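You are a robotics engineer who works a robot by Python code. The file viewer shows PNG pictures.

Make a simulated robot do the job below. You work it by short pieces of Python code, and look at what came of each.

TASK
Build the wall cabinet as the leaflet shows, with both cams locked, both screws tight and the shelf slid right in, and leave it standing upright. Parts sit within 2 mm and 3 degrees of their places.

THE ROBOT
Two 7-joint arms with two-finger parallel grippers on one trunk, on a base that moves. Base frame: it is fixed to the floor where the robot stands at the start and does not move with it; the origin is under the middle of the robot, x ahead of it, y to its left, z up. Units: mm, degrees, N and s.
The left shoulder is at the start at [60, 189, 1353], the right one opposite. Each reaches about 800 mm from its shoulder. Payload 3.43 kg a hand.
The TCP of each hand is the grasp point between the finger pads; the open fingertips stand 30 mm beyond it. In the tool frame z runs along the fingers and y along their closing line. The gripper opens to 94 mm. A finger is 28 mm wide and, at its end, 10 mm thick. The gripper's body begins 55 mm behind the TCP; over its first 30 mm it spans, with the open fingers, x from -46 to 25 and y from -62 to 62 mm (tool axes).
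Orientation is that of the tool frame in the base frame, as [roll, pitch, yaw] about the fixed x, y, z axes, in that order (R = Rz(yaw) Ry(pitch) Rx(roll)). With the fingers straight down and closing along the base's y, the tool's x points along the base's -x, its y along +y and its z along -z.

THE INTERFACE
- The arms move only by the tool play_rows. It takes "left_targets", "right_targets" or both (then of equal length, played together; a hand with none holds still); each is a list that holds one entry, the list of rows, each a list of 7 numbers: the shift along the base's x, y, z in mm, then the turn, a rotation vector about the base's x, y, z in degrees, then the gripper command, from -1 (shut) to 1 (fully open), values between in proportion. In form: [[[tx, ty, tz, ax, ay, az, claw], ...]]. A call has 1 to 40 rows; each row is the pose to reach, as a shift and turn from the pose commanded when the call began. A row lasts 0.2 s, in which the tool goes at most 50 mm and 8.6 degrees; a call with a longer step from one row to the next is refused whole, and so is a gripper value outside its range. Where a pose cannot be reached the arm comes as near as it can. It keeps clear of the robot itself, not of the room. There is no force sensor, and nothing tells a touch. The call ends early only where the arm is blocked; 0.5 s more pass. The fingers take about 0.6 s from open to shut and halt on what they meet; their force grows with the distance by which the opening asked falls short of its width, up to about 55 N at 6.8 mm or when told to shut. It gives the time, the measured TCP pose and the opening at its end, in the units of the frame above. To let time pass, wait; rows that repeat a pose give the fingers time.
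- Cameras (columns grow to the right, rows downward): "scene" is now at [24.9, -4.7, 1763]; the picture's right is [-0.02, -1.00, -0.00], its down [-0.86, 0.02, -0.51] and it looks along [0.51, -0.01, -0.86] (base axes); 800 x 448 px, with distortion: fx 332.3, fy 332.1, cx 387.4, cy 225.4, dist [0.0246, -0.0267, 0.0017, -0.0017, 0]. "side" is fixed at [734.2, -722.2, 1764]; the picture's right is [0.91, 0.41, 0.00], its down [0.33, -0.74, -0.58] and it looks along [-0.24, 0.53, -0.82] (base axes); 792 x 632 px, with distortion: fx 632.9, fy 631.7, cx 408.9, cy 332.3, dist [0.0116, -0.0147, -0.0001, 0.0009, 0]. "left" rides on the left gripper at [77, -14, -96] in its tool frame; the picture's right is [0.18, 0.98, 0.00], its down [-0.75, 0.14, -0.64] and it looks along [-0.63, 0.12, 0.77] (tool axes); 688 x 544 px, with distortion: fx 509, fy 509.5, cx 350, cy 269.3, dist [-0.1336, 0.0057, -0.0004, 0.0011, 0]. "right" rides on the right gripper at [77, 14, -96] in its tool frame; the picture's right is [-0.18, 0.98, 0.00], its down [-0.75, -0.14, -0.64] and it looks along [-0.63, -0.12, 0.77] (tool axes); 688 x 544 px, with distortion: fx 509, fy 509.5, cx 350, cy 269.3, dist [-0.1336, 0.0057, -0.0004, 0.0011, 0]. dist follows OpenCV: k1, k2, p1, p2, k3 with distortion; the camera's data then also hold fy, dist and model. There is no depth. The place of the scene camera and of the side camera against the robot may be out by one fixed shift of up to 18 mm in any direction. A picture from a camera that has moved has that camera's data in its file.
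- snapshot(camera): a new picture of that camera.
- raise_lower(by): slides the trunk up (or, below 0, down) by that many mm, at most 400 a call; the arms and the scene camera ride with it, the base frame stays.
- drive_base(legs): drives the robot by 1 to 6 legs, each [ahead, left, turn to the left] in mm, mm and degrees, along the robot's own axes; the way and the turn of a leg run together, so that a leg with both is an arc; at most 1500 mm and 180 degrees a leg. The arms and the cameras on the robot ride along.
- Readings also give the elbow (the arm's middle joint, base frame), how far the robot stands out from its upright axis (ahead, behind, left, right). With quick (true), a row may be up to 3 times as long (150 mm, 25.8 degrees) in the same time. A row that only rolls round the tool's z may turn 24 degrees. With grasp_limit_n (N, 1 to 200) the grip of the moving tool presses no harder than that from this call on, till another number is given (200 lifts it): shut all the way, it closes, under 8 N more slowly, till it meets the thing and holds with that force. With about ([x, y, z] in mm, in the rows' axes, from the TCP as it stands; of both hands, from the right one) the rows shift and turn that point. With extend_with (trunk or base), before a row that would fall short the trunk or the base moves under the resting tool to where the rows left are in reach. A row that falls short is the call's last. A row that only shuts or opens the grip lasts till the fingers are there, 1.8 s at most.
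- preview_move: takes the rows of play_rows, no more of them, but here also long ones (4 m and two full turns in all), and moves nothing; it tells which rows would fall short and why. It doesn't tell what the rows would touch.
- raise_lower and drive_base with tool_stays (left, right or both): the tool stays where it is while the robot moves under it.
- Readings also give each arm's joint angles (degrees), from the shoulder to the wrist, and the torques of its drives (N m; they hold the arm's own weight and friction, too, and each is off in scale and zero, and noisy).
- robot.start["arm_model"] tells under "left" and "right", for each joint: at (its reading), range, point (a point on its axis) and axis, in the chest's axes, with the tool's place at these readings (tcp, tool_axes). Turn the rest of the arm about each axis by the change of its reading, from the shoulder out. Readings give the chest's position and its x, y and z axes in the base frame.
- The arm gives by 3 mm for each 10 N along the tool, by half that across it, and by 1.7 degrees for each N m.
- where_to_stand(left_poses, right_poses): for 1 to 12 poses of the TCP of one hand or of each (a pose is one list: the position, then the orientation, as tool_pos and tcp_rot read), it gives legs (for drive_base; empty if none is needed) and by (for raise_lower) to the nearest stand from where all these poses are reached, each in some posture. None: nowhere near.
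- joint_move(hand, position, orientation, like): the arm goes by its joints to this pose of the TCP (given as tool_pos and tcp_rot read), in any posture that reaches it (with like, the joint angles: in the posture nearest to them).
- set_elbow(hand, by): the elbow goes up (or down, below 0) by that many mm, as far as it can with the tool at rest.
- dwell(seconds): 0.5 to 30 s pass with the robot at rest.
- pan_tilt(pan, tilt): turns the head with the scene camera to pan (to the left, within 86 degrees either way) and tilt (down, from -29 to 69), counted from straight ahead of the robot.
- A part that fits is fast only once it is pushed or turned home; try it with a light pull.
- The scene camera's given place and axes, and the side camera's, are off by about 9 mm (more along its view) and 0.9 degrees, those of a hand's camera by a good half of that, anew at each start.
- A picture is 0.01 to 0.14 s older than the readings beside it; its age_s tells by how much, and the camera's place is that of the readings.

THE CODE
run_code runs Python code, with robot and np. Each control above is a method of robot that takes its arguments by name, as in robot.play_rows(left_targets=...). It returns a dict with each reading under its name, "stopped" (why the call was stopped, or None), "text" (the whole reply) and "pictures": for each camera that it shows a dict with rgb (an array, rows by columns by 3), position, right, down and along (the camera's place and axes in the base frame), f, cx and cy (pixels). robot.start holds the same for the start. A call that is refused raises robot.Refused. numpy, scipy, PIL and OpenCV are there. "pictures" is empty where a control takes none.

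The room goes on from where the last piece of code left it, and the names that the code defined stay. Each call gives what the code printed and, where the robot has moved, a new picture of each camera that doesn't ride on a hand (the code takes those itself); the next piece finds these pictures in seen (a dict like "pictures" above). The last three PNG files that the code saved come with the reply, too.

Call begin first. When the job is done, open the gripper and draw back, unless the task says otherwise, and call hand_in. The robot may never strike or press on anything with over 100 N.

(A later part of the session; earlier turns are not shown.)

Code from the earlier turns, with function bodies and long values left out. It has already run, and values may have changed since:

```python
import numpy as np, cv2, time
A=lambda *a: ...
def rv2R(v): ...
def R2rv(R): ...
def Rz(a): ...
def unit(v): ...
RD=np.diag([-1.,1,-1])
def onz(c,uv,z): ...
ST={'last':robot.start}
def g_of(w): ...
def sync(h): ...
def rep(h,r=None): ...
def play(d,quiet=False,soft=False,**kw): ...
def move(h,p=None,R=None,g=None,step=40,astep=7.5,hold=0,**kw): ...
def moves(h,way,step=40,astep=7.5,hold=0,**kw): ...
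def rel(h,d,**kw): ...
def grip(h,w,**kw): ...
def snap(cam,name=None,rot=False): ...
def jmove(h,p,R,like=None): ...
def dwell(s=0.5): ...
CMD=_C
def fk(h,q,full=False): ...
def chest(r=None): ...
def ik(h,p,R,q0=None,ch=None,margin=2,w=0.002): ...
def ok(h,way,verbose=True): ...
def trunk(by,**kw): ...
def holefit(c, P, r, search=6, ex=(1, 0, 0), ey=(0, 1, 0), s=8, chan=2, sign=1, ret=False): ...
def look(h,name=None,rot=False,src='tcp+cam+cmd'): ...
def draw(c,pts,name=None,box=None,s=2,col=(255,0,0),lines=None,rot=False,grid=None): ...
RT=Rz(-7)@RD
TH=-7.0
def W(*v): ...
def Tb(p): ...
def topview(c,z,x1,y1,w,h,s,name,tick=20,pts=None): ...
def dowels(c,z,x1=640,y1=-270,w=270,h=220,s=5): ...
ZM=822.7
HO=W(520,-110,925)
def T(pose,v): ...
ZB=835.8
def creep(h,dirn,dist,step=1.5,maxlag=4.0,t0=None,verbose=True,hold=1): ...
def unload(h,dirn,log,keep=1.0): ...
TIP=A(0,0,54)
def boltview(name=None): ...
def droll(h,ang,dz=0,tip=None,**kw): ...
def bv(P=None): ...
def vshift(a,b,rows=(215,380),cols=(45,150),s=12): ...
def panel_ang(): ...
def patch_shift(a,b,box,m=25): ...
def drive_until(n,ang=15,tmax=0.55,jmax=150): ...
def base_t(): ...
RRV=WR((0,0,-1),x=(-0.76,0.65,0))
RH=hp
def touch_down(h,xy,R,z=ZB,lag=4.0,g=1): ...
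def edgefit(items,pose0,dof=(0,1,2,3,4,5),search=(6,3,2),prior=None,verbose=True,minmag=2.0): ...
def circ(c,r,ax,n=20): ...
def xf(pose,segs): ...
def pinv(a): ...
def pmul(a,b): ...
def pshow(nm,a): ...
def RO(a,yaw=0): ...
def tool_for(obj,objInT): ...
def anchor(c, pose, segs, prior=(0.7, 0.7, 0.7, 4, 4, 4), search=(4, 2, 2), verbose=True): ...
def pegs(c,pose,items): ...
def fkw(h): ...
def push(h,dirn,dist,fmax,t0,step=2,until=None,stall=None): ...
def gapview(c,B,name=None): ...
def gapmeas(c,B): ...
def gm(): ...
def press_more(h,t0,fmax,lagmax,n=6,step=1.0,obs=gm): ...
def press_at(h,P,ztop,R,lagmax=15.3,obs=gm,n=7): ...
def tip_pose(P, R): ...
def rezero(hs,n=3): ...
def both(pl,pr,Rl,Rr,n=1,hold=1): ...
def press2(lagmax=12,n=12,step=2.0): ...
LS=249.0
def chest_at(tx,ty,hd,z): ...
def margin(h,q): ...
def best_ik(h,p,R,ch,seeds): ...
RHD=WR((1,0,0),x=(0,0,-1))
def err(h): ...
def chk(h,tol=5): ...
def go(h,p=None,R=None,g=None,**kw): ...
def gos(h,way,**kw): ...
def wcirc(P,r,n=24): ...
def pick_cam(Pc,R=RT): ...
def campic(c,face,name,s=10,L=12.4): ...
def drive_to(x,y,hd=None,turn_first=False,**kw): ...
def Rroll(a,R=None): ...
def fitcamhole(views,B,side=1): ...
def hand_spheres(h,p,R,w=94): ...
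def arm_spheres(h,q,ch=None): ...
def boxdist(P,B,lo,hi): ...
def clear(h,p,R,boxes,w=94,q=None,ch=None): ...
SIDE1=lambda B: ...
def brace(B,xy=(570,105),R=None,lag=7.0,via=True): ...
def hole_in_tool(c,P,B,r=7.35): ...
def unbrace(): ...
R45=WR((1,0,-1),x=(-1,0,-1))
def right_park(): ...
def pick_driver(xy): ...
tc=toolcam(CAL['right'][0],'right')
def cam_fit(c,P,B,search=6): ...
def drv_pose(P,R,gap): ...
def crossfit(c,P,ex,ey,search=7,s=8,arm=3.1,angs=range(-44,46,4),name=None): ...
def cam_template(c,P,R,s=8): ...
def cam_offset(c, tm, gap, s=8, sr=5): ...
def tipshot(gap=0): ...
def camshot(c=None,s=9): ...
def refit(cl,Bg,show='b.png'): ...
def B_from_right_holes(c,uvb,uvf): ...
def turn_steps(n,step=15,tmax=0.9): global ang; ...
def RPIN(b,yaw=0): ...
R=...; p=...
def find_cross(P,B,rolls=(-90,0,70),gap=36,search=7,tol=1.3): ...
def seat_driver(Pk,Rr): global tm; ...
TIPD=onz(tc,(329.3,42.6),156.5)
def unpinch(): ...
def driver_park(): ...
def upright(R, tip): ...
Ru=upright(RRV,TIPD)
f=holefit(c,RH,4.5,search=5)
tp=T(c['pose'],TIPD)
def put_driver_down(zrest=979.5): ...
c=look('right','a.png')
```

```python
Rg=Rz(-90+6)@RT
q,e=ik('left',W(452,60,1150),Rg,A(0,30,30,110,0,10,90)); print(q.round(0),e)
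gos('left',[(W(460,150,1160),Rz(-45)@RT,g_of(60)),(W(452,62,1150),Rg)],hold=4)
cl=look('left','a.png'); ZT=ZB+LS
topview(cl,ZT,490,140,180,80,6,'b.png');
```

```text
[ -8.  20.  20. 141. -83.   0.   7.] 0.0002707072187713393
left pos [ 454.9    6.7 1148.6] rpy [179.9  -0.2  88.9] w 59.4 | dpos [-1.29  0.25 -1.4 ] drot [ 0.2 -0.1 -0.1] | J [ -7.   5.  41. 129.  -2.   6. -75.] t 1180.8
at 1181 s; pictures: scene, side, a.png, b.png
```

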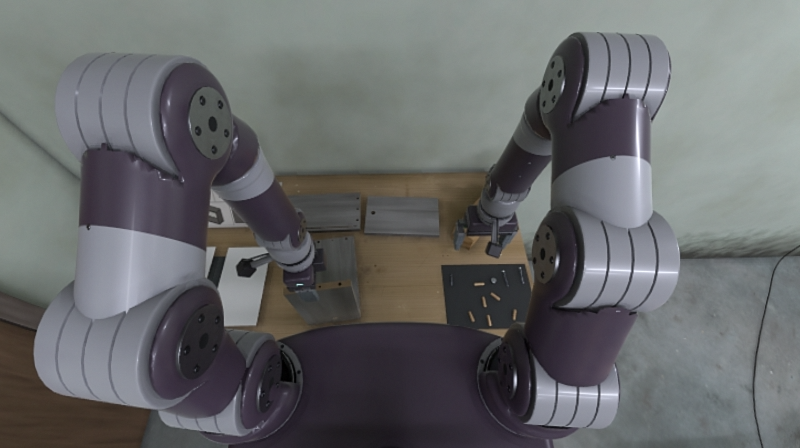

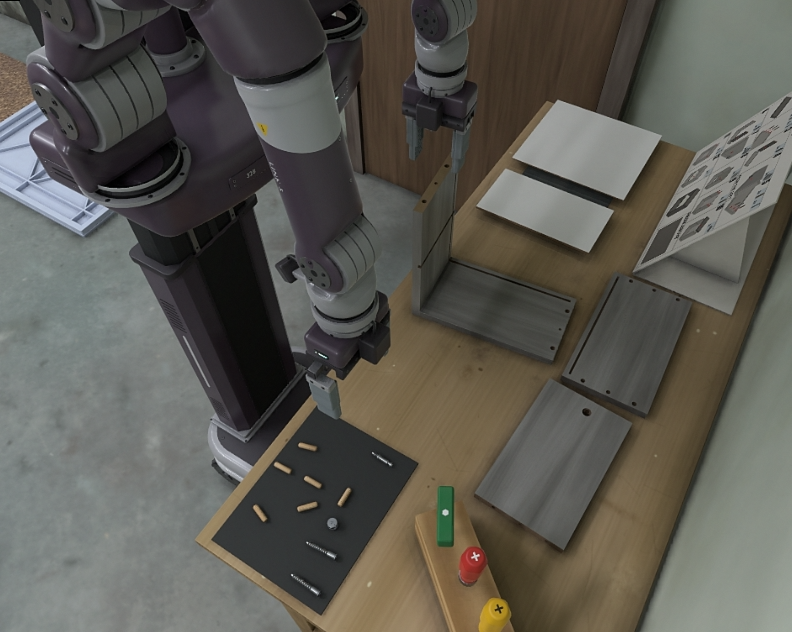

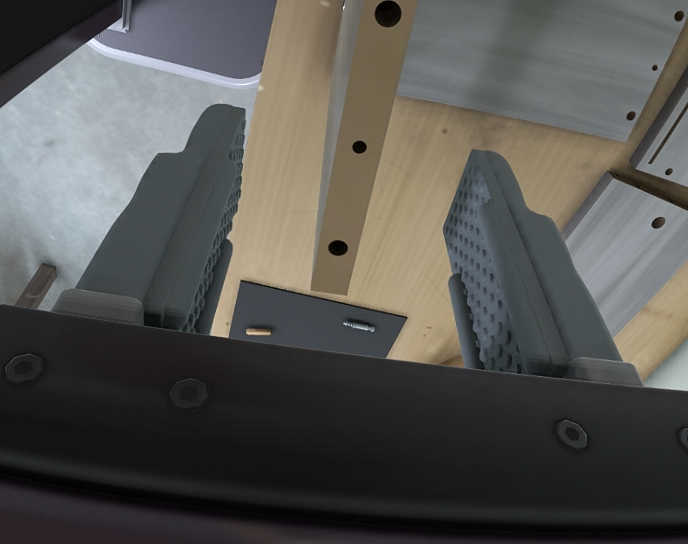

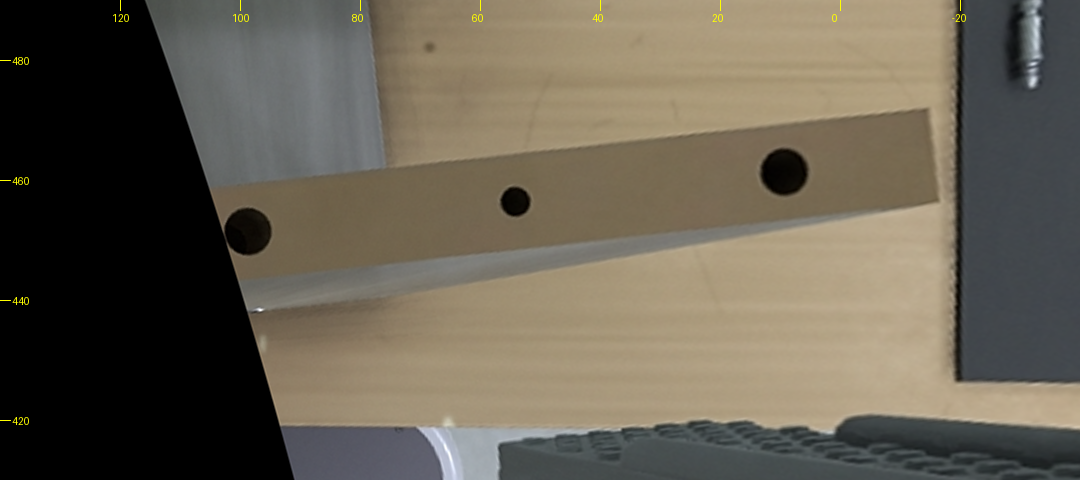

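```python
fs=[holefit(cl,W(*xy,ZT),r,search=3) for xy,r in (((451.5,98.8),4),((456.6,54.2),2.5),((461.5,9.3),4))]; print([(Tb(f['P']),round(f['r'],2)) for f in fs])
d=fs[0]['P']-fs[2]['P']; Rb=Rz(np.degrees(np.arctan2(d[1],d[0]))); B4=(A(*fs[1]['P'][:2],ZB),Rb); pshow('B',B4)
GinB=(A(5,0,LS-35),Rz(180)@RD)   # hand in the assembly frame: camera toward the back
G=pmul(B4,GinB); print(R2rv(G[1]@Rg.T))
B5=(W(700,50,ZB),Rz(TH-90)); G5=pmul(B5,GinB)
def turn_path(B0,B1,GinB,ang,lift,n,cen=(5,-127,0)):
    c0,c1=T(B0,cen),T(B1,cen); out=[]
    for i in range(1,n+1):
        R=Rz(ang*i/n)@B0[1]; o=c0+(c1-c0)*i/n-R@A(cen)+A(0,0,lift); out.append(pmul((o,R),GinB))
    return out
ang=R2rv(B5[1]@B4[1].T)[2]%360; print(ang)
tp=turn_path(B4,B5,GinB,ang,45,36)
print(ok('left',[(G[0],G[1]),(G[0]+A(0,0,45),G[1])]+tp[3::4]+[G5]))
move('left',G[0]+A(0,0,75),G[1],g=g_of(44),hold=1,quiet=True)
move('left',G[0],G[1],step=12,hold=2); grip('left',0)
move('left',G[0]+A(0,0,45),G[1],step=5,hold=3)
snap('side','a.png');
```

```text
[(array([ 451.49,   98.75, 1084.8 ]), np.float64(3.92)), (array([ 456.45,   54.18, 1084.8 ]), np.float64(2.45)), (array([ 461.4 ,    9.37, 1084.8 ]), np.float64(3.91))]
B table pos [456.45  54.18 835.8 ] rotvec [ 0.    0.   96.32]
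[0.   0.   0.32]
173.67519072160815
True
left pos [ 459.6    3.  1049.5] rpy [-180.    -0.2   89.5] w 43.4 | dpos [-0.11 -0.14 -0.3 ] drot [ 0.2  -0.    0.18] | J [ -7.  27.  47. 116.   1. -11. -77.] t 1184.2 
left pos [ 459.7    2.7 1049.2] rpy [-180.    -0.3   89.5] w 19.8 | dpos [-0.01 -0.44 -0.6 ] drot [ 0.3  -0.    0.18] | J [ -8.  27.  47. 116.   1. -11. -77.] t 1185.0 
left pos [ 461.8    3.5 1094.5] rpy [179.8   0.   89.3] w 19.8 | dpos [ 2.09  0.36 -0.3 ] drot [-0.   -0.2  -0.02] | J [ -7.  18.  43. 123.  -0.  -5. -76.] t 1188.3
at 1188 s; pictures: scene, side, a.png
```

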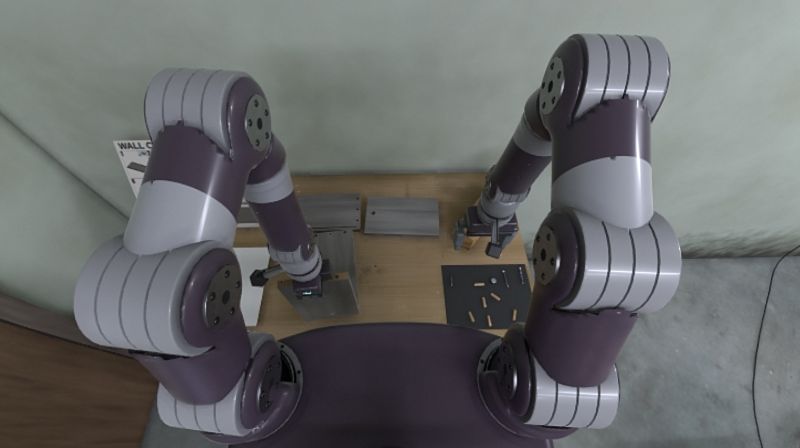

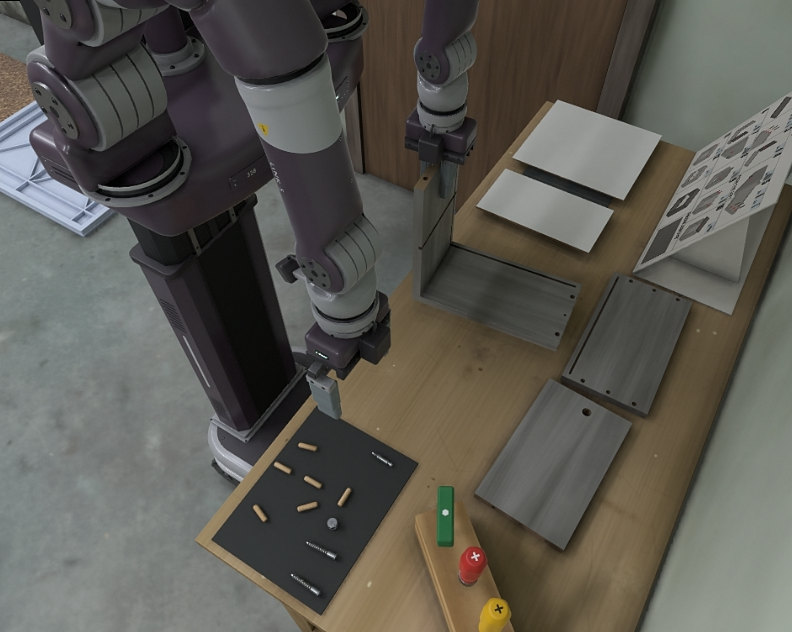

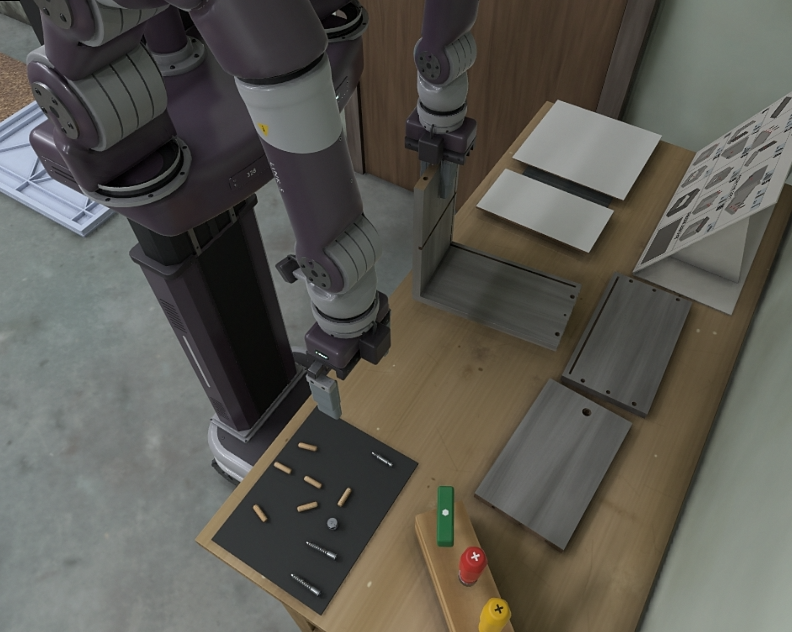

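```python
for k in range(0,36,9):
    play({'left':[(p,R,-1) for p,R in tp[k:k+9]]}); chk('left',6)
move('left',G5[0]+A(0,0,8),G5[1],step=6,hold=2)
log=creep('left',(0,0,-1),14,step=1.5,maxlag=2.5)
grip('left',60); move('left',G5[0]+A(0,0,95),G5[1],step=15,hold=3)
cl=look('left','a.png')
```

```text
left pos [ 492.1  -93.  1095.9] rpy [-179.5    0.1  132.5] w 19.8 | dpos [ 1.79 -1.75  1.1 ] drot [-0.41  0.3  -0.24] | J [-24.  37.  19. 123.  19.   1. -35.] t 1190.6 
left pos [ 569.8 -138.8 1092.8] rpy [179.2   2.5 175.6] w 19.8 | dpos [-2.16 -0.33 -2.  ] drot [ 0.62 -2.55 -0.54] | J [ -25.   64.  -12.  119.  167.   -8. -139.] t 1193.0 
left pos [ 569.8 -138.8 1092.8] rpy [179.2   2.5 175.6] w 19.8 | dpos [-2.16 -0.33 -2.  ] drot [ 0.62 -2.55 -0.54] | J [ -25.   64.  -12.  119.  167.   -8. -139.] t 1193.0 
Traceback (most recent call last):
  File "code161", line 2, in <module>
    play({'left':[(p,R,-1) for p,R in tp[k:k+9]]}); chk('left',6)
                                                    ~~~^^^^^^^^^^
  File "code109", line 6, in chk
    rep(h); raise Stop('pose missed by %.1f mm %.1f deg'%(e,a))
            ^^^^^^^^^^^^^^^^^^^^^^^^^^^^^^^^^^^^^^^^^^^^^^^^^^^
Stop: pose missed by 3.0 mm 2.7 deg
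at 1193 s; pictures: scene, side
```

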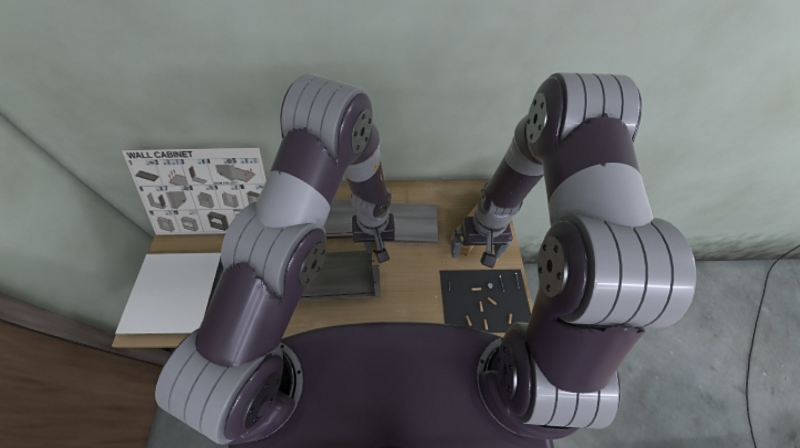

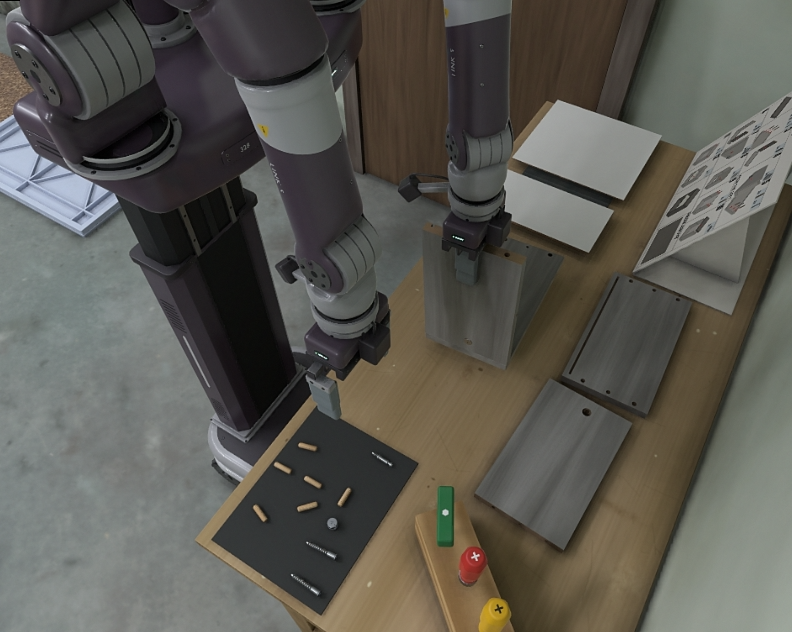

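```python
print(ST['last']['text'][-700:])
dwell(1); rep('left'); sync('left')
Gm=tp[17]
print(ok('left',[(Gm[0]-A(0,0,30),Gm[1])]))
move('left',Gm[0]-A(0,0,30),Gm[1],step=6,astep=1,hold=3,soft=True)
```

```text
3, -25.32, -12.15, -2.49, 18.18, -0.25, -0.1]
left_elbow: [489.7, -97.2, 1559.1]
right_tool_pos: [507.8, -379.4, 1120.8]
right_tcp_rot: [-179.9, 0.0, 172.8]
right_grip_width: 94.1
right_joint angles: [4.3, 24.2, 44.8, 99.9, -0.5, 11.0, -4.0]
right_joint torques: [-0.21, -9.97, -8.77, -1.43, 0.13, 0.06, -0.04]
right_elbow: [418.7, -362.4, 1585.9]
left joints allow a turn about the tool's z of: [200.0, -140.0]
trunk travel left (down, up): [-956.0, 34.0]
robot x, y, heading: [165.0, -120.6, -7.3]
stands out: [450.0, 265.0, 275.0, 275.0]
chest position: [167.0, -121.7, 1415.8]
chest axes: [[0.9918, -0.1276, -0.0023], [0.1276, 0.9918, 0.0005], [0.0022, -0.0008, 1.0]]
head pan, tilt: [-1.2, 59.5]
left pos [ 569.9 -138.6 1092.7] rpy [179.2   2.3 175.5] w 19.8 | dpos [-2.06 -0.13 -2.1 ] drot [ 0.63 -2.35 -0.65] | J [ -25.   64.  -12.  119.  167.   -9. -139.] t 1194.0 
True
left pos [ 571.1 -138.9 1065.4] rpy [178.6   1.2 175.9] w 19.8 | dpos [-0.86 -0.43  0.6 ] drot [ 1.31 -1.29 -0.25] | J [ -25.   69.  -12.  114.  167.   -8. -139.] t 1196.3
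at 1196 s; pictures: scene, side
```

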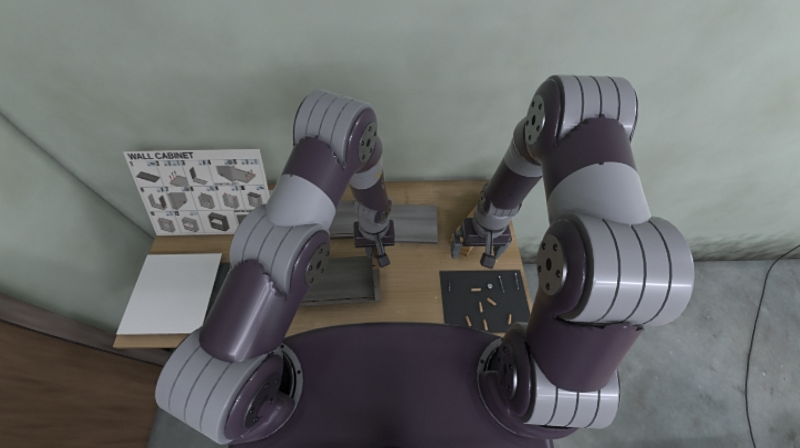

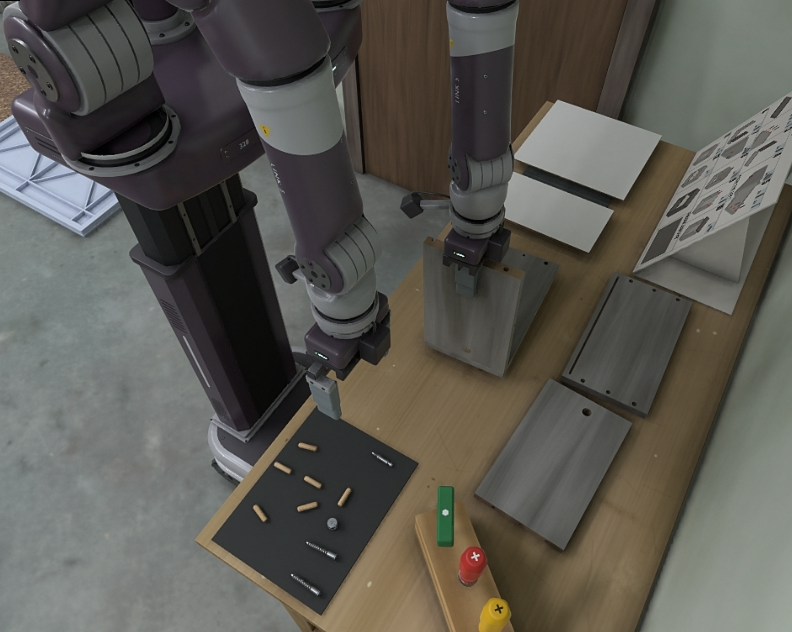

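```python
rel('left',(0,0,-6),step=3,hold=1,quiet=True)
log=creep('left',(0,0,-1),14,step=1.5,maxlag=3.0)
grip('left',70); p,R,g=CMD['left']; move('left',p+A(0,0,130),R,step=15,hold=1,soft=True)
jmove('left',p+A(0,0,135),Gm[1],like=(-25,30,25,110,0,15,25))
move('left',p+A(0,0,100),Gm[1],step=15,hold=4)
cl=look('left','a.png'); pt=Tb(p); topview(cl,ZT,pt[0]+90,pt[1]+40,80,180,5,'b.png');
```

```text
1.4 lag 0.2 e [0.21 1.33 0.2 ] F [-0.  0.  1.] p [ 572.6 -136.2 1058. ] w 19.8
2.8 lag 1.5 e [0.26 1.33 1.55] F [0. 0. 0.] p [ 572.6 -136.2 1057.9] w 19.8
4.2 lag -0.2 e [ 0.09  0.32 -0.17] F [-0.  0.  1.] p [ 572.5 -138.  1055.1] w 19.8
5.6 lag 1.2 e [0.19 0.31 1.18] F [ 0.  0. -1.] p [ 572.6 -138.  1055. ] w 19.8
7.0 lag 2.6 e [0.19 0.31 2.58] F [ 1. -0. -1.] p [ 572.6 -138.  1055. ] w 19.8
8.4 lag 1.0 e [0.61 1.2  1.  ] F [0. 0. 0.] p [ 573.5 -136.9 1051.5] w 19.8
9.8 lag 2.4 e [0.61 1.2  2.4 ] F [ 0.  0. -0.] p [ 573.5 -136.9 1051.5] w 19.8
11.2 lag 1.7 e [-0.14  3.72  1.67] F [2. 4. 7.] p [ 570.7 -135.  1049.2] w 19.8
PROBLEM None [('left hand out of reach, approached as far as the arm can', 'row 1 (row 1: joint 5 at its end (1 is at the shoulder); short by 2.0 mm and 6.0 degrees)')]
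left pos [ 571.  -136.7 1049.9] rpy [178.2   0.5 172.5] w 19.8 | dpos [-0.96  1.77  3.7 ] drot [ 1.74 -0.68 -3.65] | J [ -25.   72.  -12.  112.  166.   -8. -142.] t 1207.6 
Traceback (most recent call last):
  File "code163", line 2, in <module>
    log=creep('left',(0,0,-1),14,step=1.5,maxlag=3.0)
  File "code31", line 5, in creep
    move(h,p0+dirn*dist*i/n,quiet=True,hold=hold)
    ~~~~^^^^^^^^^^^^^^^^^^^^^^^^^^^^^^^^^^^^^^^^^
Stop: None[('left hand out of reach, approached as far as the arm can', 'row 1 (row 1: joint 5 at its end (1 is at the shoulder); short by 2.0 mm and 6.0 degrees)')]
at 1208 s; pictures: scene, side
```

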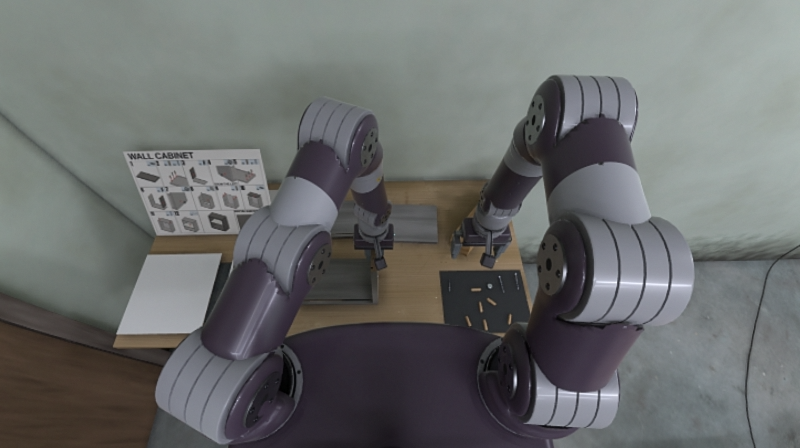

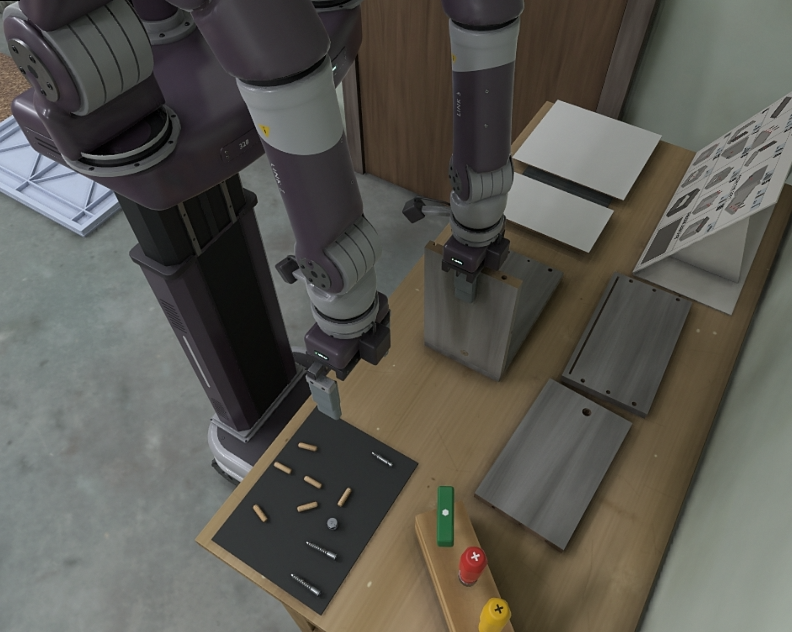

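```python
p,R,g=CMD['left']
play({'left':[(p,R,g_of(26))]*2},soft=True); sync('left'); p,R,g=CMD['left']
play({'left':[(p,R,g_of(70))]*2},soft=True); sync('left'); p,R,g=CMD['left']
move('left',p+A(0,0,130),R,step=15,hold=1,soft=True); sync('left')
print(Tb(CMD['left'][0]))
assert CMD['left'][0][2]>1160
jmove('left',p+A(0,0,135),Gm[1],like=(-25,30,25,110,0,15,25))
move('left',p+A(0,0,100),Gm[1],step=15,hold=4)
cl=look('left','a.png'); pt=Tb(p); topview(cl,ZT,pt[0]+90,pt[1]+40,80,180,5,'b.png');
```

```text
left pos [ 570.5 -134.5 1049.5] rpy [178.2   0.6 172.8] w 26.2 | dpos [-0.5  2.2 -0.4] drot [-0.01 -0.1   0.3 ] | J [ -25.   72.  -12.  112.  165.   -8. -141.] t 1208.4 
left pos [ 571.7 -134.5 1049.8] rpy [178.    0.8 172.7] w 70.0 | dpos [1.2 0.  0.3] drot [ 0.17 -0.22 -0.1 ] | J [ -25.   72.  -12.  112.  165.   -8. -140.] t 1209.4 
PROBLEM None [('left hand out of reach, approached as far as the arm can', 'row 1 (row 1: joint 5 at its end (1 is at the shoulder); short by 14.0 mm and 0.0 degrees)')]
left pos [ 571.8 -134.6 1049.8] rpy [178.    0.8 172.7] w 70.0 | dpos [   0.1   -0.1 -130. ] drot [0. 0. 0.] | J [ -25.   72.  -12.  112.  165.   -8. -140.] t 1209.7 
[ 583.94  -63.91 1049.8 ]
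Traceback (most recent call last):
  File "code164", line 6, in <module>
    assert CMD['left'][0][2]>1160
           ^^^^^^^^^^^^^^^^^^^^^^
AssertionError
at 1210 s; pictures: scene, side
```

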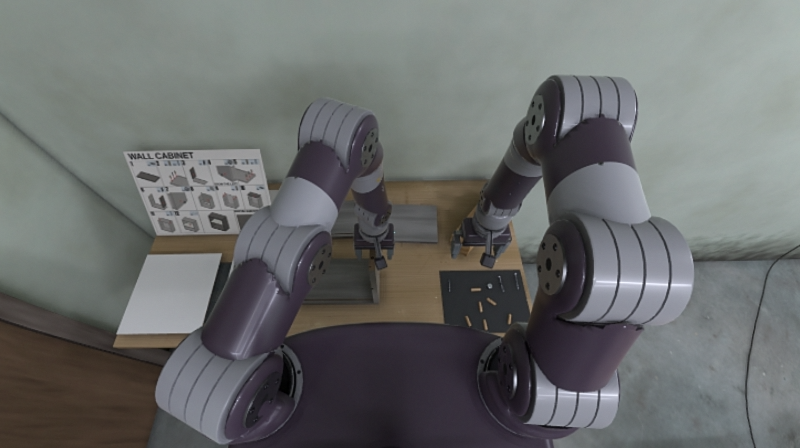

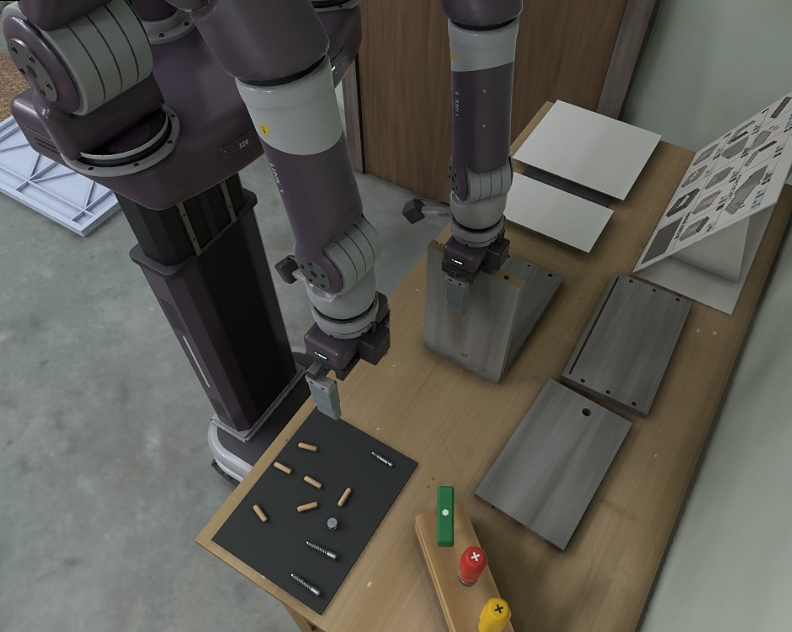

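```python
q=A(ST['last']['left_joint angles']); cp,cR=chest(); p,R,g=CMD['left']
P0_,R0_=fk('left',q)
for d5 in (15,30,45):
    q2=q.copy(); q2[4]-=d5; q2[6]+=d5; P2,R2_=fk('left',q2); Rn=cR@R2_@R0_.T@cR.T@R
    print(d5,R2rv(Rn@R.T),ok('left',[(p+A(0,0,10),Rn),(p+A(0,0,130),Rn)]))
q2=q.copy(); q2[4]-=30; q2[6]+=30; P2,R2_=fk('left',q2); Rn=cR@R2_@R0_.T@cR.T@R
moves('left',[(p+A(0,0,10),Rn,1),(p+A(0,0,130),Rn)],step=15,astep=1.5,hold=1,soft=True)
```

```text
PREVIEW left hand would fall short: row 3 (row 3: joint 5 at its end (1 is at the shoulder); short by 51.0 mm and 0.0 degrees; another posture of the arm reaches the last pose; with extend_with the robot looks for a place from which the rows are in reach)
15 [ 1.21 -1.73  0.11] False
30 [ 1.94 -3.71  0.2 ] True
45 [ 2.12 -5.82  0.26] True
left pos [ 572.2 -138.2 1179.6] rpy [175.9   4.  172.5] w 93.6 | dpos [ 0.4 -3.6 -0.2] drot [-0.26  0.27 -0.32] | J [ -27.   51.  -14.  123.  163.  -19. -137.] t 1213.1
at 1213 s; pictures: scene, side
```

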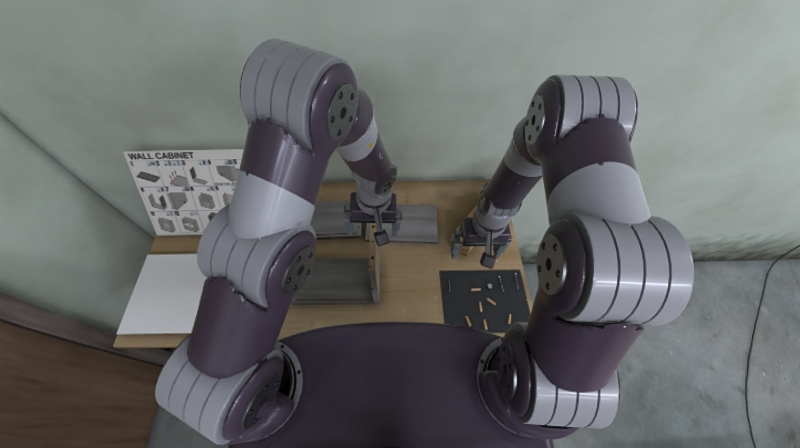

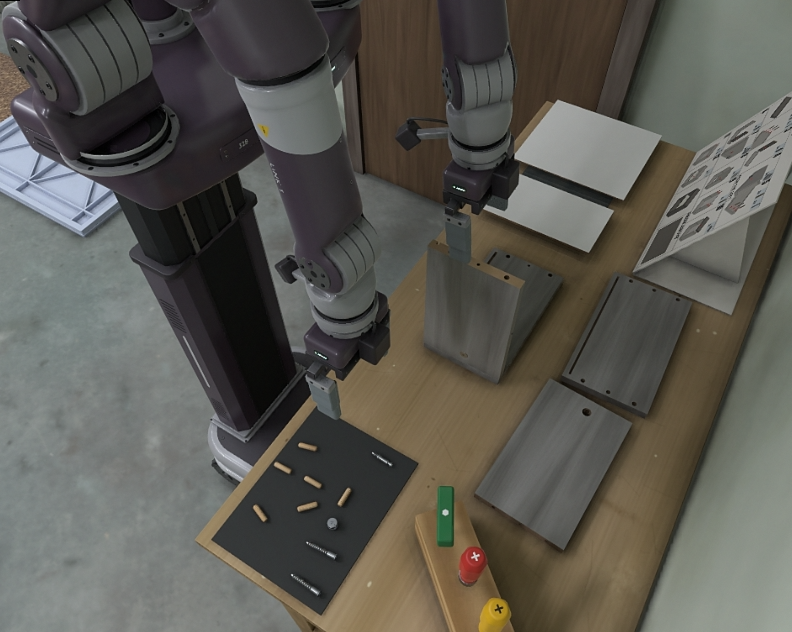

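```python
sync('left')
jmove('left',W(585,-64,1195),RT,like=(-25,25,25,110,0,22,25))
trunk(-45)
move('left',W(575,-66,1150),RT,g=g_of(60),step=15,hold=4); print(chest()[0])
cl=look('left','a.png'); topview(cl,ZT,680,-25,80,180,5,'b.png');
```

```text
left pos [ 572.9 -133.  1199.8] rpy [180.    0.1 173.1] w 93.6 | dpos [0.06 1.82 4.8 ] drot [-0.01 -0.1   0.1 ] | J [-23.  52. -24. 127.  -0.  26.  24.] t 1217.2 
chest [164.4, -123.1, 1366.7] None []
left pos [ 563.9 -135.3 1149.8] rpy [179.9   0.  173. ] w 59.7 | dpos [ 1.23  0.28 -0.2 ] drot [ 0.1  -0.01 -0.  ] | J [-24.  51. -24. 129.  -0.  23.  25.] t 1219.4 
[ 165.9 -122.6 1367.2]
at 1219 s; pictures: scene, side, a.png, b.png
```

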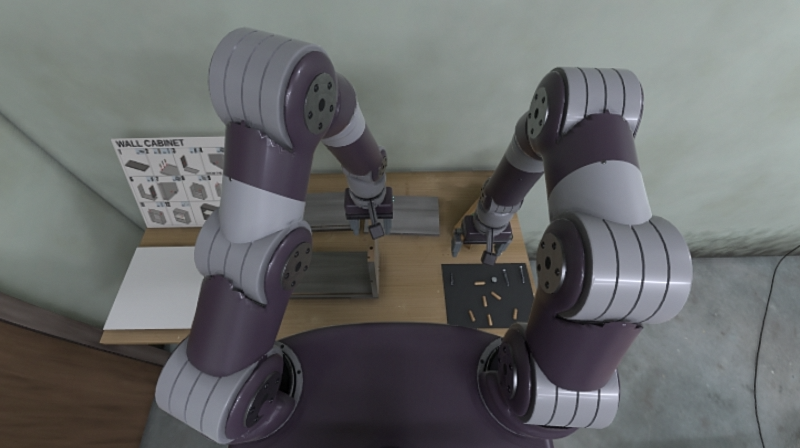

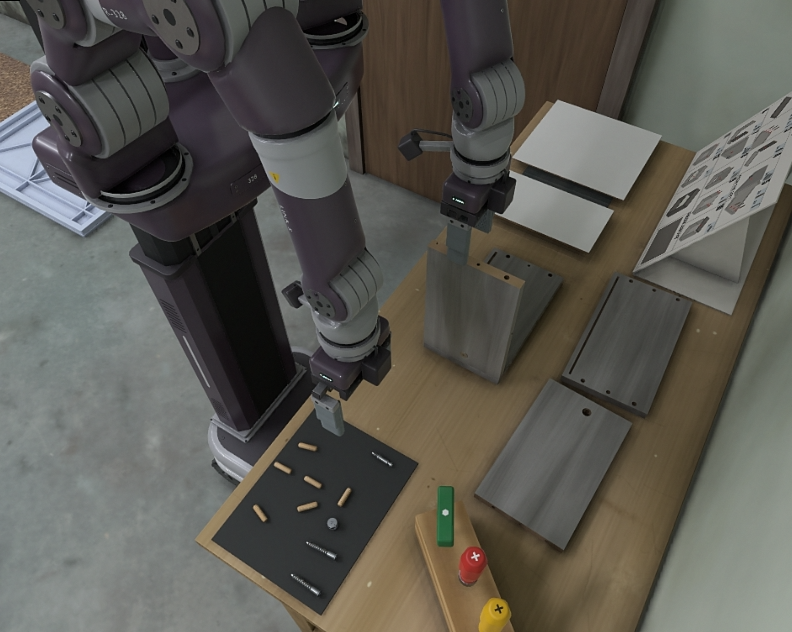

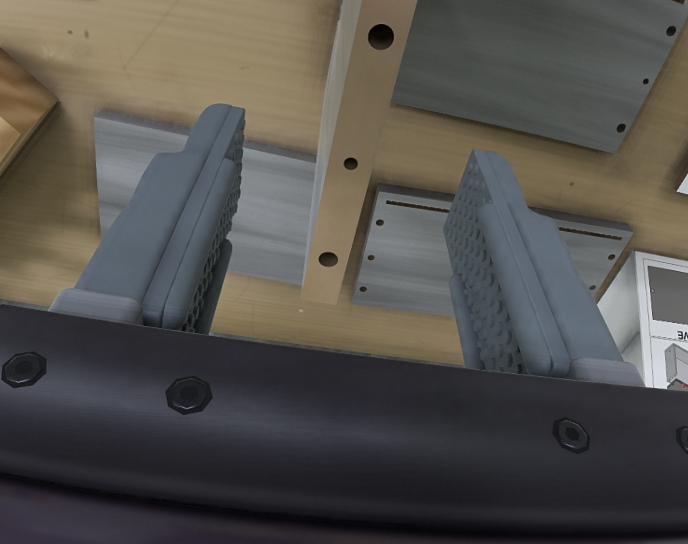

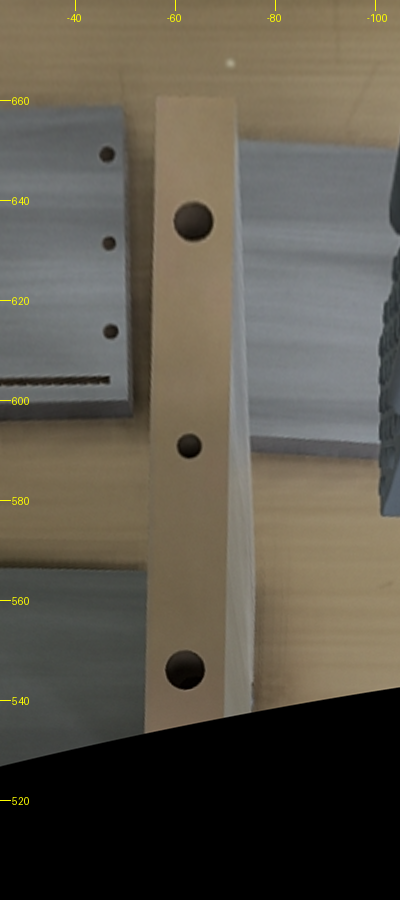

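```python
def B_from_top(c,xys):
    fs=[holefit(c,W(*xy,ZT),r,search=3) for xy,r in zip(xys,(4,2.5,4))]; print([(Tb(f['P']),round(f['r'],2)) for f in fs])
    d=fs[0]['P']-fs[2]['P']; Rb=Rz(np.degrees(np.arctan2(d[1],d[0]))); B=(A(*fs[1]['P'][:2],ZB),Rb); pshow('B',B); return B
B4=B_from_top(cl,((546,-62),(591,-63),(636,-63.8)))
G=pmul(B4,GinB); ang=R2rv(B5[1]@B4[1].T)[2]%360; print(ang)
tp=turn_path(B4,B5,GinB,ang,45,20)
assert ok('left',[(G[0],G[1]),(G[0]+A(0,0,45),G[1])]+tp[1::2]+[G5])
move('left',G[0]+A(0,0,75),G[1],g=g_of(44),hold=1,quiet=True)
move('left',G[0],G[1],step=12,hold=2); grip('left',0)
move('left',G[0]+A(0,0,45),G[1],step=6,hold=1)
for k in range(0,20,5):
    play({'left':[(p,R,-1) for p,R in tp[k:k+5]]}); chk('left',6)
move('left',G5[0]+A(0,0,8),G5[1],step=6,hold=2)
log=creep('left',(0,0,-1),14,step=1.5,maxlag=2.5)
grip('left',60); move('left',G5[0]+A(0,0,95),G5[1],step=15,hold=3)
cl=look('left','a.png')
```

```text
[(array([ 546.11,  -61.94, 1084.8 ]), np.float64(3.93)), (array([ 590.87,  -62.77, 1084.8 ]), np.float64(2.46)), (array([ 635.76,  -63.62, 1084.8 ]), np.float64(3.95))]
B table pos [590.87 -62.77 835.8 ] rotvec [  0.     0.   178.93]
91.07355055671958
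left pos [ 575.3 -133.2 1049.4] rpy [180.   -0.1 172. ] w 43.7 | dpos [ 1.43  0.41 -0.4 ] drot [0.01 0.1  0.07] | J [-23.  66. -18. 120.  -0.  12.  23.] t 1222.9 
left pos [ 575.5 -133.2 1049.1] rpy [-179.9   -0.1  172.1] w 20.1 | dpos [ 1.63  0.41 -0.7 ] drot [-0.09  0.11  0.17] | J [-23.  66. -18. 120.   0.  12.  22.] t 1223.7 
left pos [ 576.8 -134.8 1091.1] rpy [-178.7    0.1  172.1] w 20.1 | dpos [ 2.93 -1.19 -3.7 ] drot [-1.3   0.08  0.17] | J [-22.  59. -19. 123.   4.  16.  18.] t 1226.1 
left pos [ 622.1 -134.6 1091. ] rpy [-179.2    0.1 -165.3] w 20.1 | dpos [ 2.55  0.44 -3.8 ] drot [-0.75 -0.3   0.  ] | J [-20.  63. -20. 113.   1.  23.  41.] t 1227.5 
left pos [ 662.4 -116.5 1091.6] rpy [ 180.     0.1 -142.7] w 20.1 | dpos [ 2.19  0.82 -3.2 ] drot [ 0.06 -0.08 -0.16] | J [-16.  66. -20. 105.  -0.  30.  61.] t 1228.9 
left pos [ 687.9  -84.9 1093.8] rpy [-180.     0.  -119.9] w 20.1 | dpos [-0.93 -1.   -1.  ] drot [-0.   -0.   -0.13] | J [-11.  67. -20. 100.   0.  32.  78.] t 1230.9 
left pos [ 698.4  -40.9 1093.4] rpy [179.9   0.7 -97.5] w 20.1 | dpos [-1.87 -0.26 -1.4 ] drot [ 0.71  0.01 -0.5 ] | J [ -5.  67. -19. 100.  -1.  32.  96.] t 1232.4 
left pos [ 700.7  -41.7 1058.8] rpy [179.9   0.2 -97.2] w 20.1 | dpos [ 0.43 -1.06  1.  ] drot [ 0.21  0.07 -0.2 ] | J [ -5.  71. -17.  97.  -0.  29.  96.] t 1234.2 
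1.4 lag -0.7 e [-0.76  0.34 -0.74] F [ 0. -1. -0.] p [ 700.5  -40.1 1055.6] w 20.1
2.8 lag -1.6 e [-0.29 -0.63 -1.61] F [-0. -0.  1.] p [ 700.4  -41.4 1052.4] w 20.1
4.2 lag -1.2 e [-0.32 -0.32 -1.21] F [ 1. -0. -0.] p [ 700.7  -41.  1051.5] w 20.1
5.6 lag -1.4 e [-1.44 -0.62 -1.4 ] F [-0. -0.  0.] p [ 698.9  -41.1 1050.8] w 20.1
7.0 lag -0.6 e [-0.82 -0.21 -0.58] F [ 0. -0.  0.] p [ 699.7  -40.3 1050.7] w 20.1
8.4 lag -1.2 e [-0.43  0.79 -1.17] F [0. 1. 1.] p [ 700.9  -39.3 1047.9] w 20.1
9.8 lag 0.4 e [-0.58  0.38  0.36] F [-0.  0.  6.] p [ 700.   -40.6 1048.7] w 20.1
11.2 lag 1.9 e [-0.21 -0.06  1.94] F [-0.  1. 12.] p [ 700.3  -40.3 1048.6] w 20.1
12.6 lag 3.3 e [-0.21 -0.06  3.34] F [-2.  2. 20.] p [ 700.3  -40.3 1048.6] w 20.1
left pos [ 700.1  -40.1 1043.2] rpy [179.7   0.  -97.2] w 60.0 | dpos [-0.17  0.54 -2.  ] drot [ 0.04  0.3  -0.2 ] | J [ -5.  73. -17.  95.   0.  28.  95.] t 1240.3 
left pos [ 700.1  -40.6 1143.9] rpy [179.7   0.  -97.2] w 60.0 | dpos [-0.17  0.04 -0.9 ] drot [ 0.04  0.3  -0.2 ] | J [ -5.  60. -18. 100.   0.  38.  95.] t 1242.4
at 1242 s; pictures: scene, side, a.png
```

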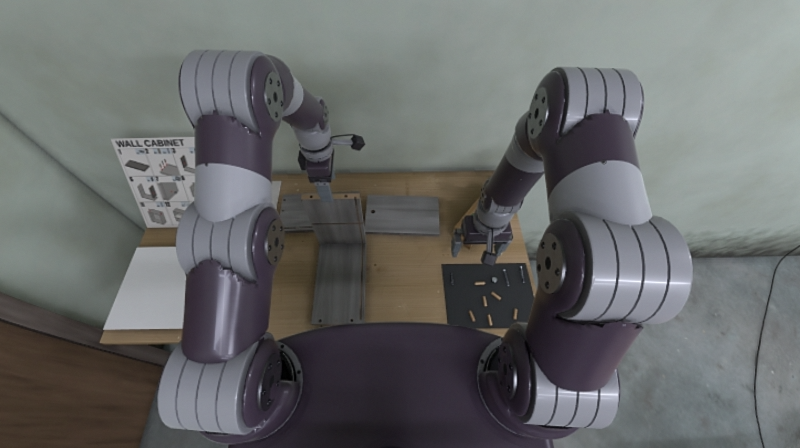

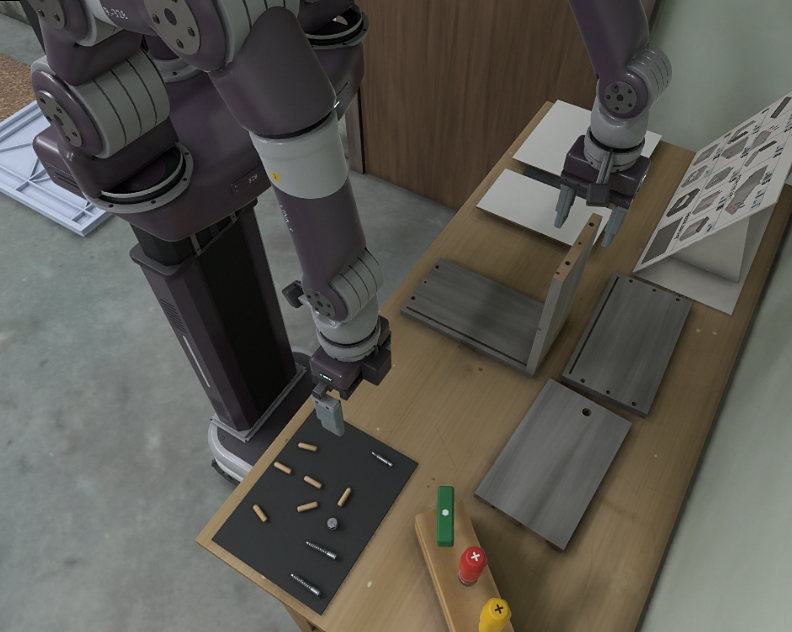

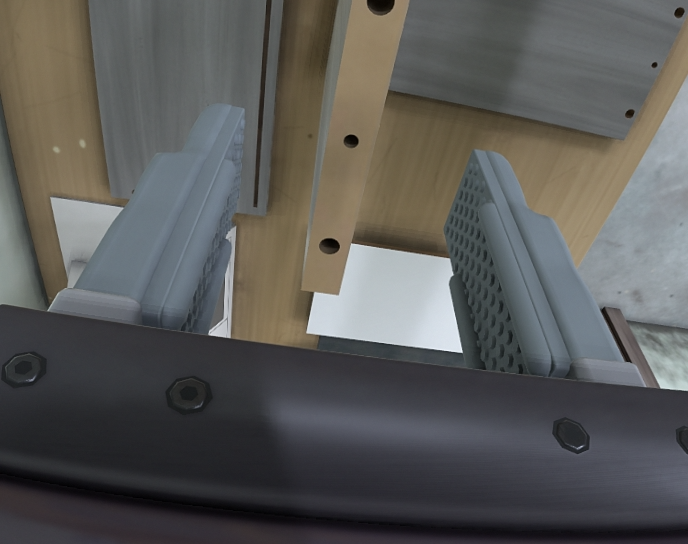

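```python
gos('left',[(W(660,60,1160),Rz(45)@RT),(W(590,120,1150),RT,1)],quiet=True)
drive_to(-40,-93)
trunk(1345-chest()[0][2])
go('left',W(430,50,960),RT,hold=3); rezero(['left'],3)
go('left',W(440,50,930),RT,hold=4)
cl=look('left','a.png'); topview(cl,ZB,520,140,190,110,5,'b.png',pts=[T(B5,(x,-254,0)) for x in(-45,0,45)]); rep('right'); print(TIP,HO)
```

```text
base [-53.3, -86.6, -7.4] chest [-48.0, -88.8, 1365.5] None []
base(table) (array([-42.35, -92.45]), -7.4) L [ 370.88  126.24 1148.1 ] R [ 330.28 -308.65 1075.1 ]
chest [-51.9, -87.4, 1348.1] None []
left pos [432.1  -4.6 962.1] rpy [179.8  -0.1 173. ] w 93.9 | dpos [-0.79 -1.82  2.1 ] drot [ 0.21  0.07 -0.  ] | J [-6. 73. -6. 98. -1. 14.  7.] t 1251.2 
left rezero [-0.15 -1.86  0.6 ] [0.12 0.26 0.22] [ 0.22  0.17 -0.  ]
left pos [442.8  -3.9 929.3] rpy [-179.7    0.2  173. ] w 93.9 | dpos [-0.01  0.1  -0.7 ] drot [-0.32 -0.16 -0.  ] | J [-6. 79. -5. 91.  1. 14.  5.] t 1255.3 
right pos [ 289.3 -346.5 1053.3] rpy [-179.9   -0.1  172.7] w 94.1 | dpos [ 0.3 -0.2 -0.2] drot [0. 0. 0.] | J [  4.  27.  41. 102.  -0.  10.  -4.] t 1255.3 
[ 0.  0. 54.] [ 502.72 -172.55  925.  ]
at 1255 s; pictures: scene, side, a.png, b.png
```

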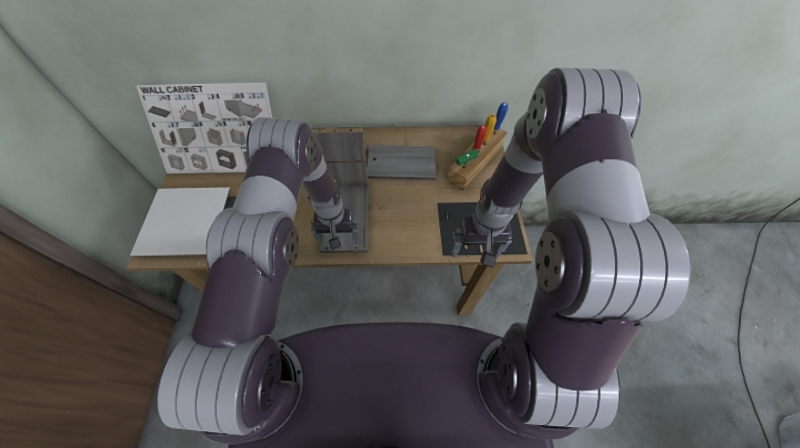

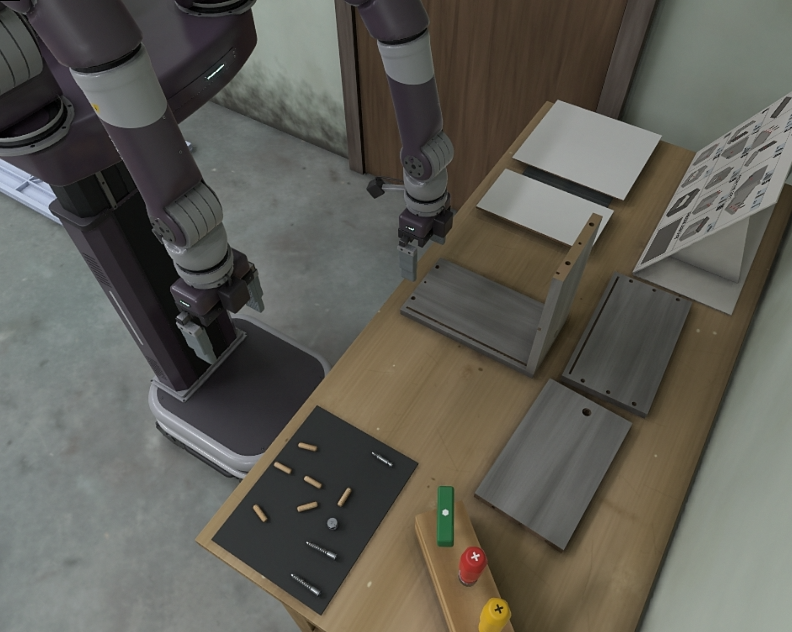

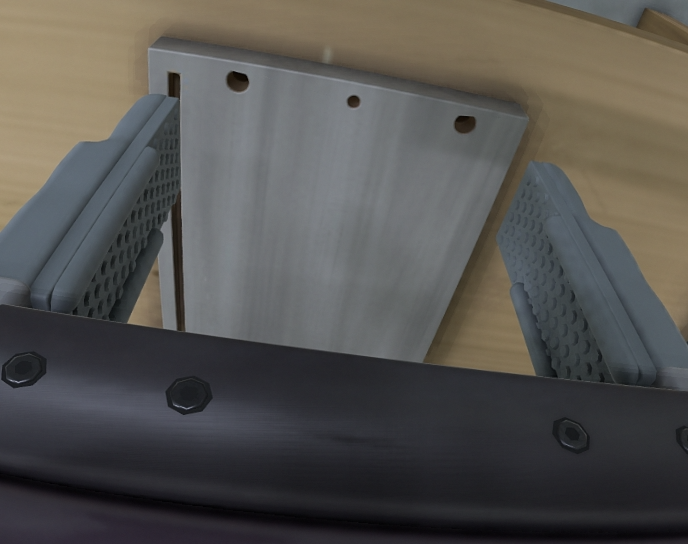

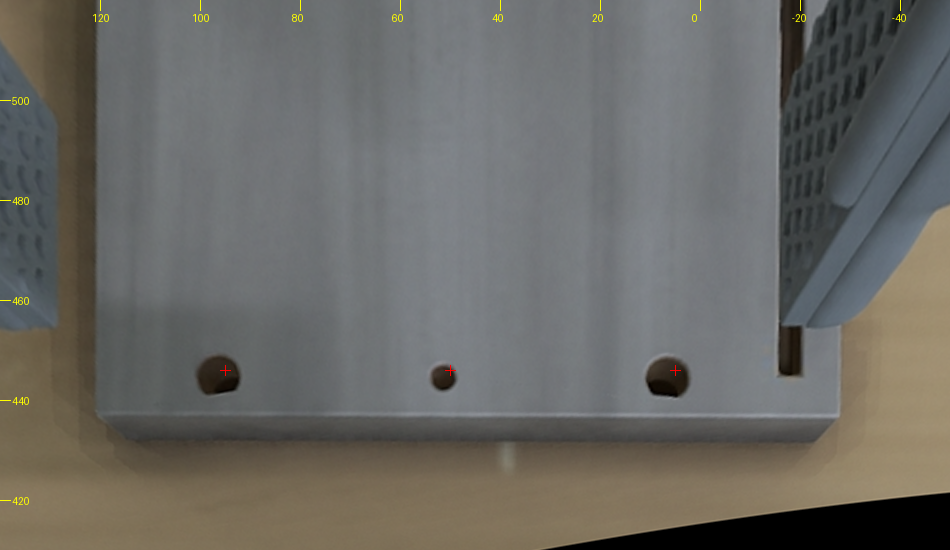

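```python
HR=[holefit(cl,W(*xy,ZB),r,search=3)['P'] for xy,r in (((445,96),4.2),((444.7,51.3),2.6),((444.7,6.5),4.2))]; print([Tb(p) for p in HR])
go('left',W(440,120,980),RT,quiet=True)
go('right',W(465,-400,975),RT,hold=4); rezero(['right'],2)
cr=look('right','a.png')
DW=dowels(cr,ZM+4)
for d in DW: print(d['c'],d['d'],round(d['L'],1),round(d['ang']))
topview(cr,ZM+4,640,-260,280,230,3.5,'b.png');
```

```text
[array([444.83,  96.42, 835.8 ]), array([444.53,  51.45, 835.8 ]), array([444.48,   6.6 , 835.8 ])]
right pos [ 414.3 -454.1  974.8] rpy [-179.9   -0.1  172.7] w 94.1 | dpos [ 1.51 -0.41 -0.2 ] drot [-0.09  0.11 -0.3 ] | J [ 14.  61.  26.  64.  -0.  29. -14.] t 1258.4 
right rezero [ 1.21 -1.16 -0.55] [0.1  0.55 0.05] [-0.09  0.11 -0.3 ]
[ 551.68 -375.93] [-0.05  1.  ] 31.0 -87
[ 512.25 -417.6 ] [-0.67 -0.74] 31.4 48
[ 496.14 -381.66] [-1.   -0.03] 32.3 2
[ 457.64 -463.13] [-0.95  0.32] 32.3 -19
at 1260 s; pictures: scene, side, a.png, b.png
```

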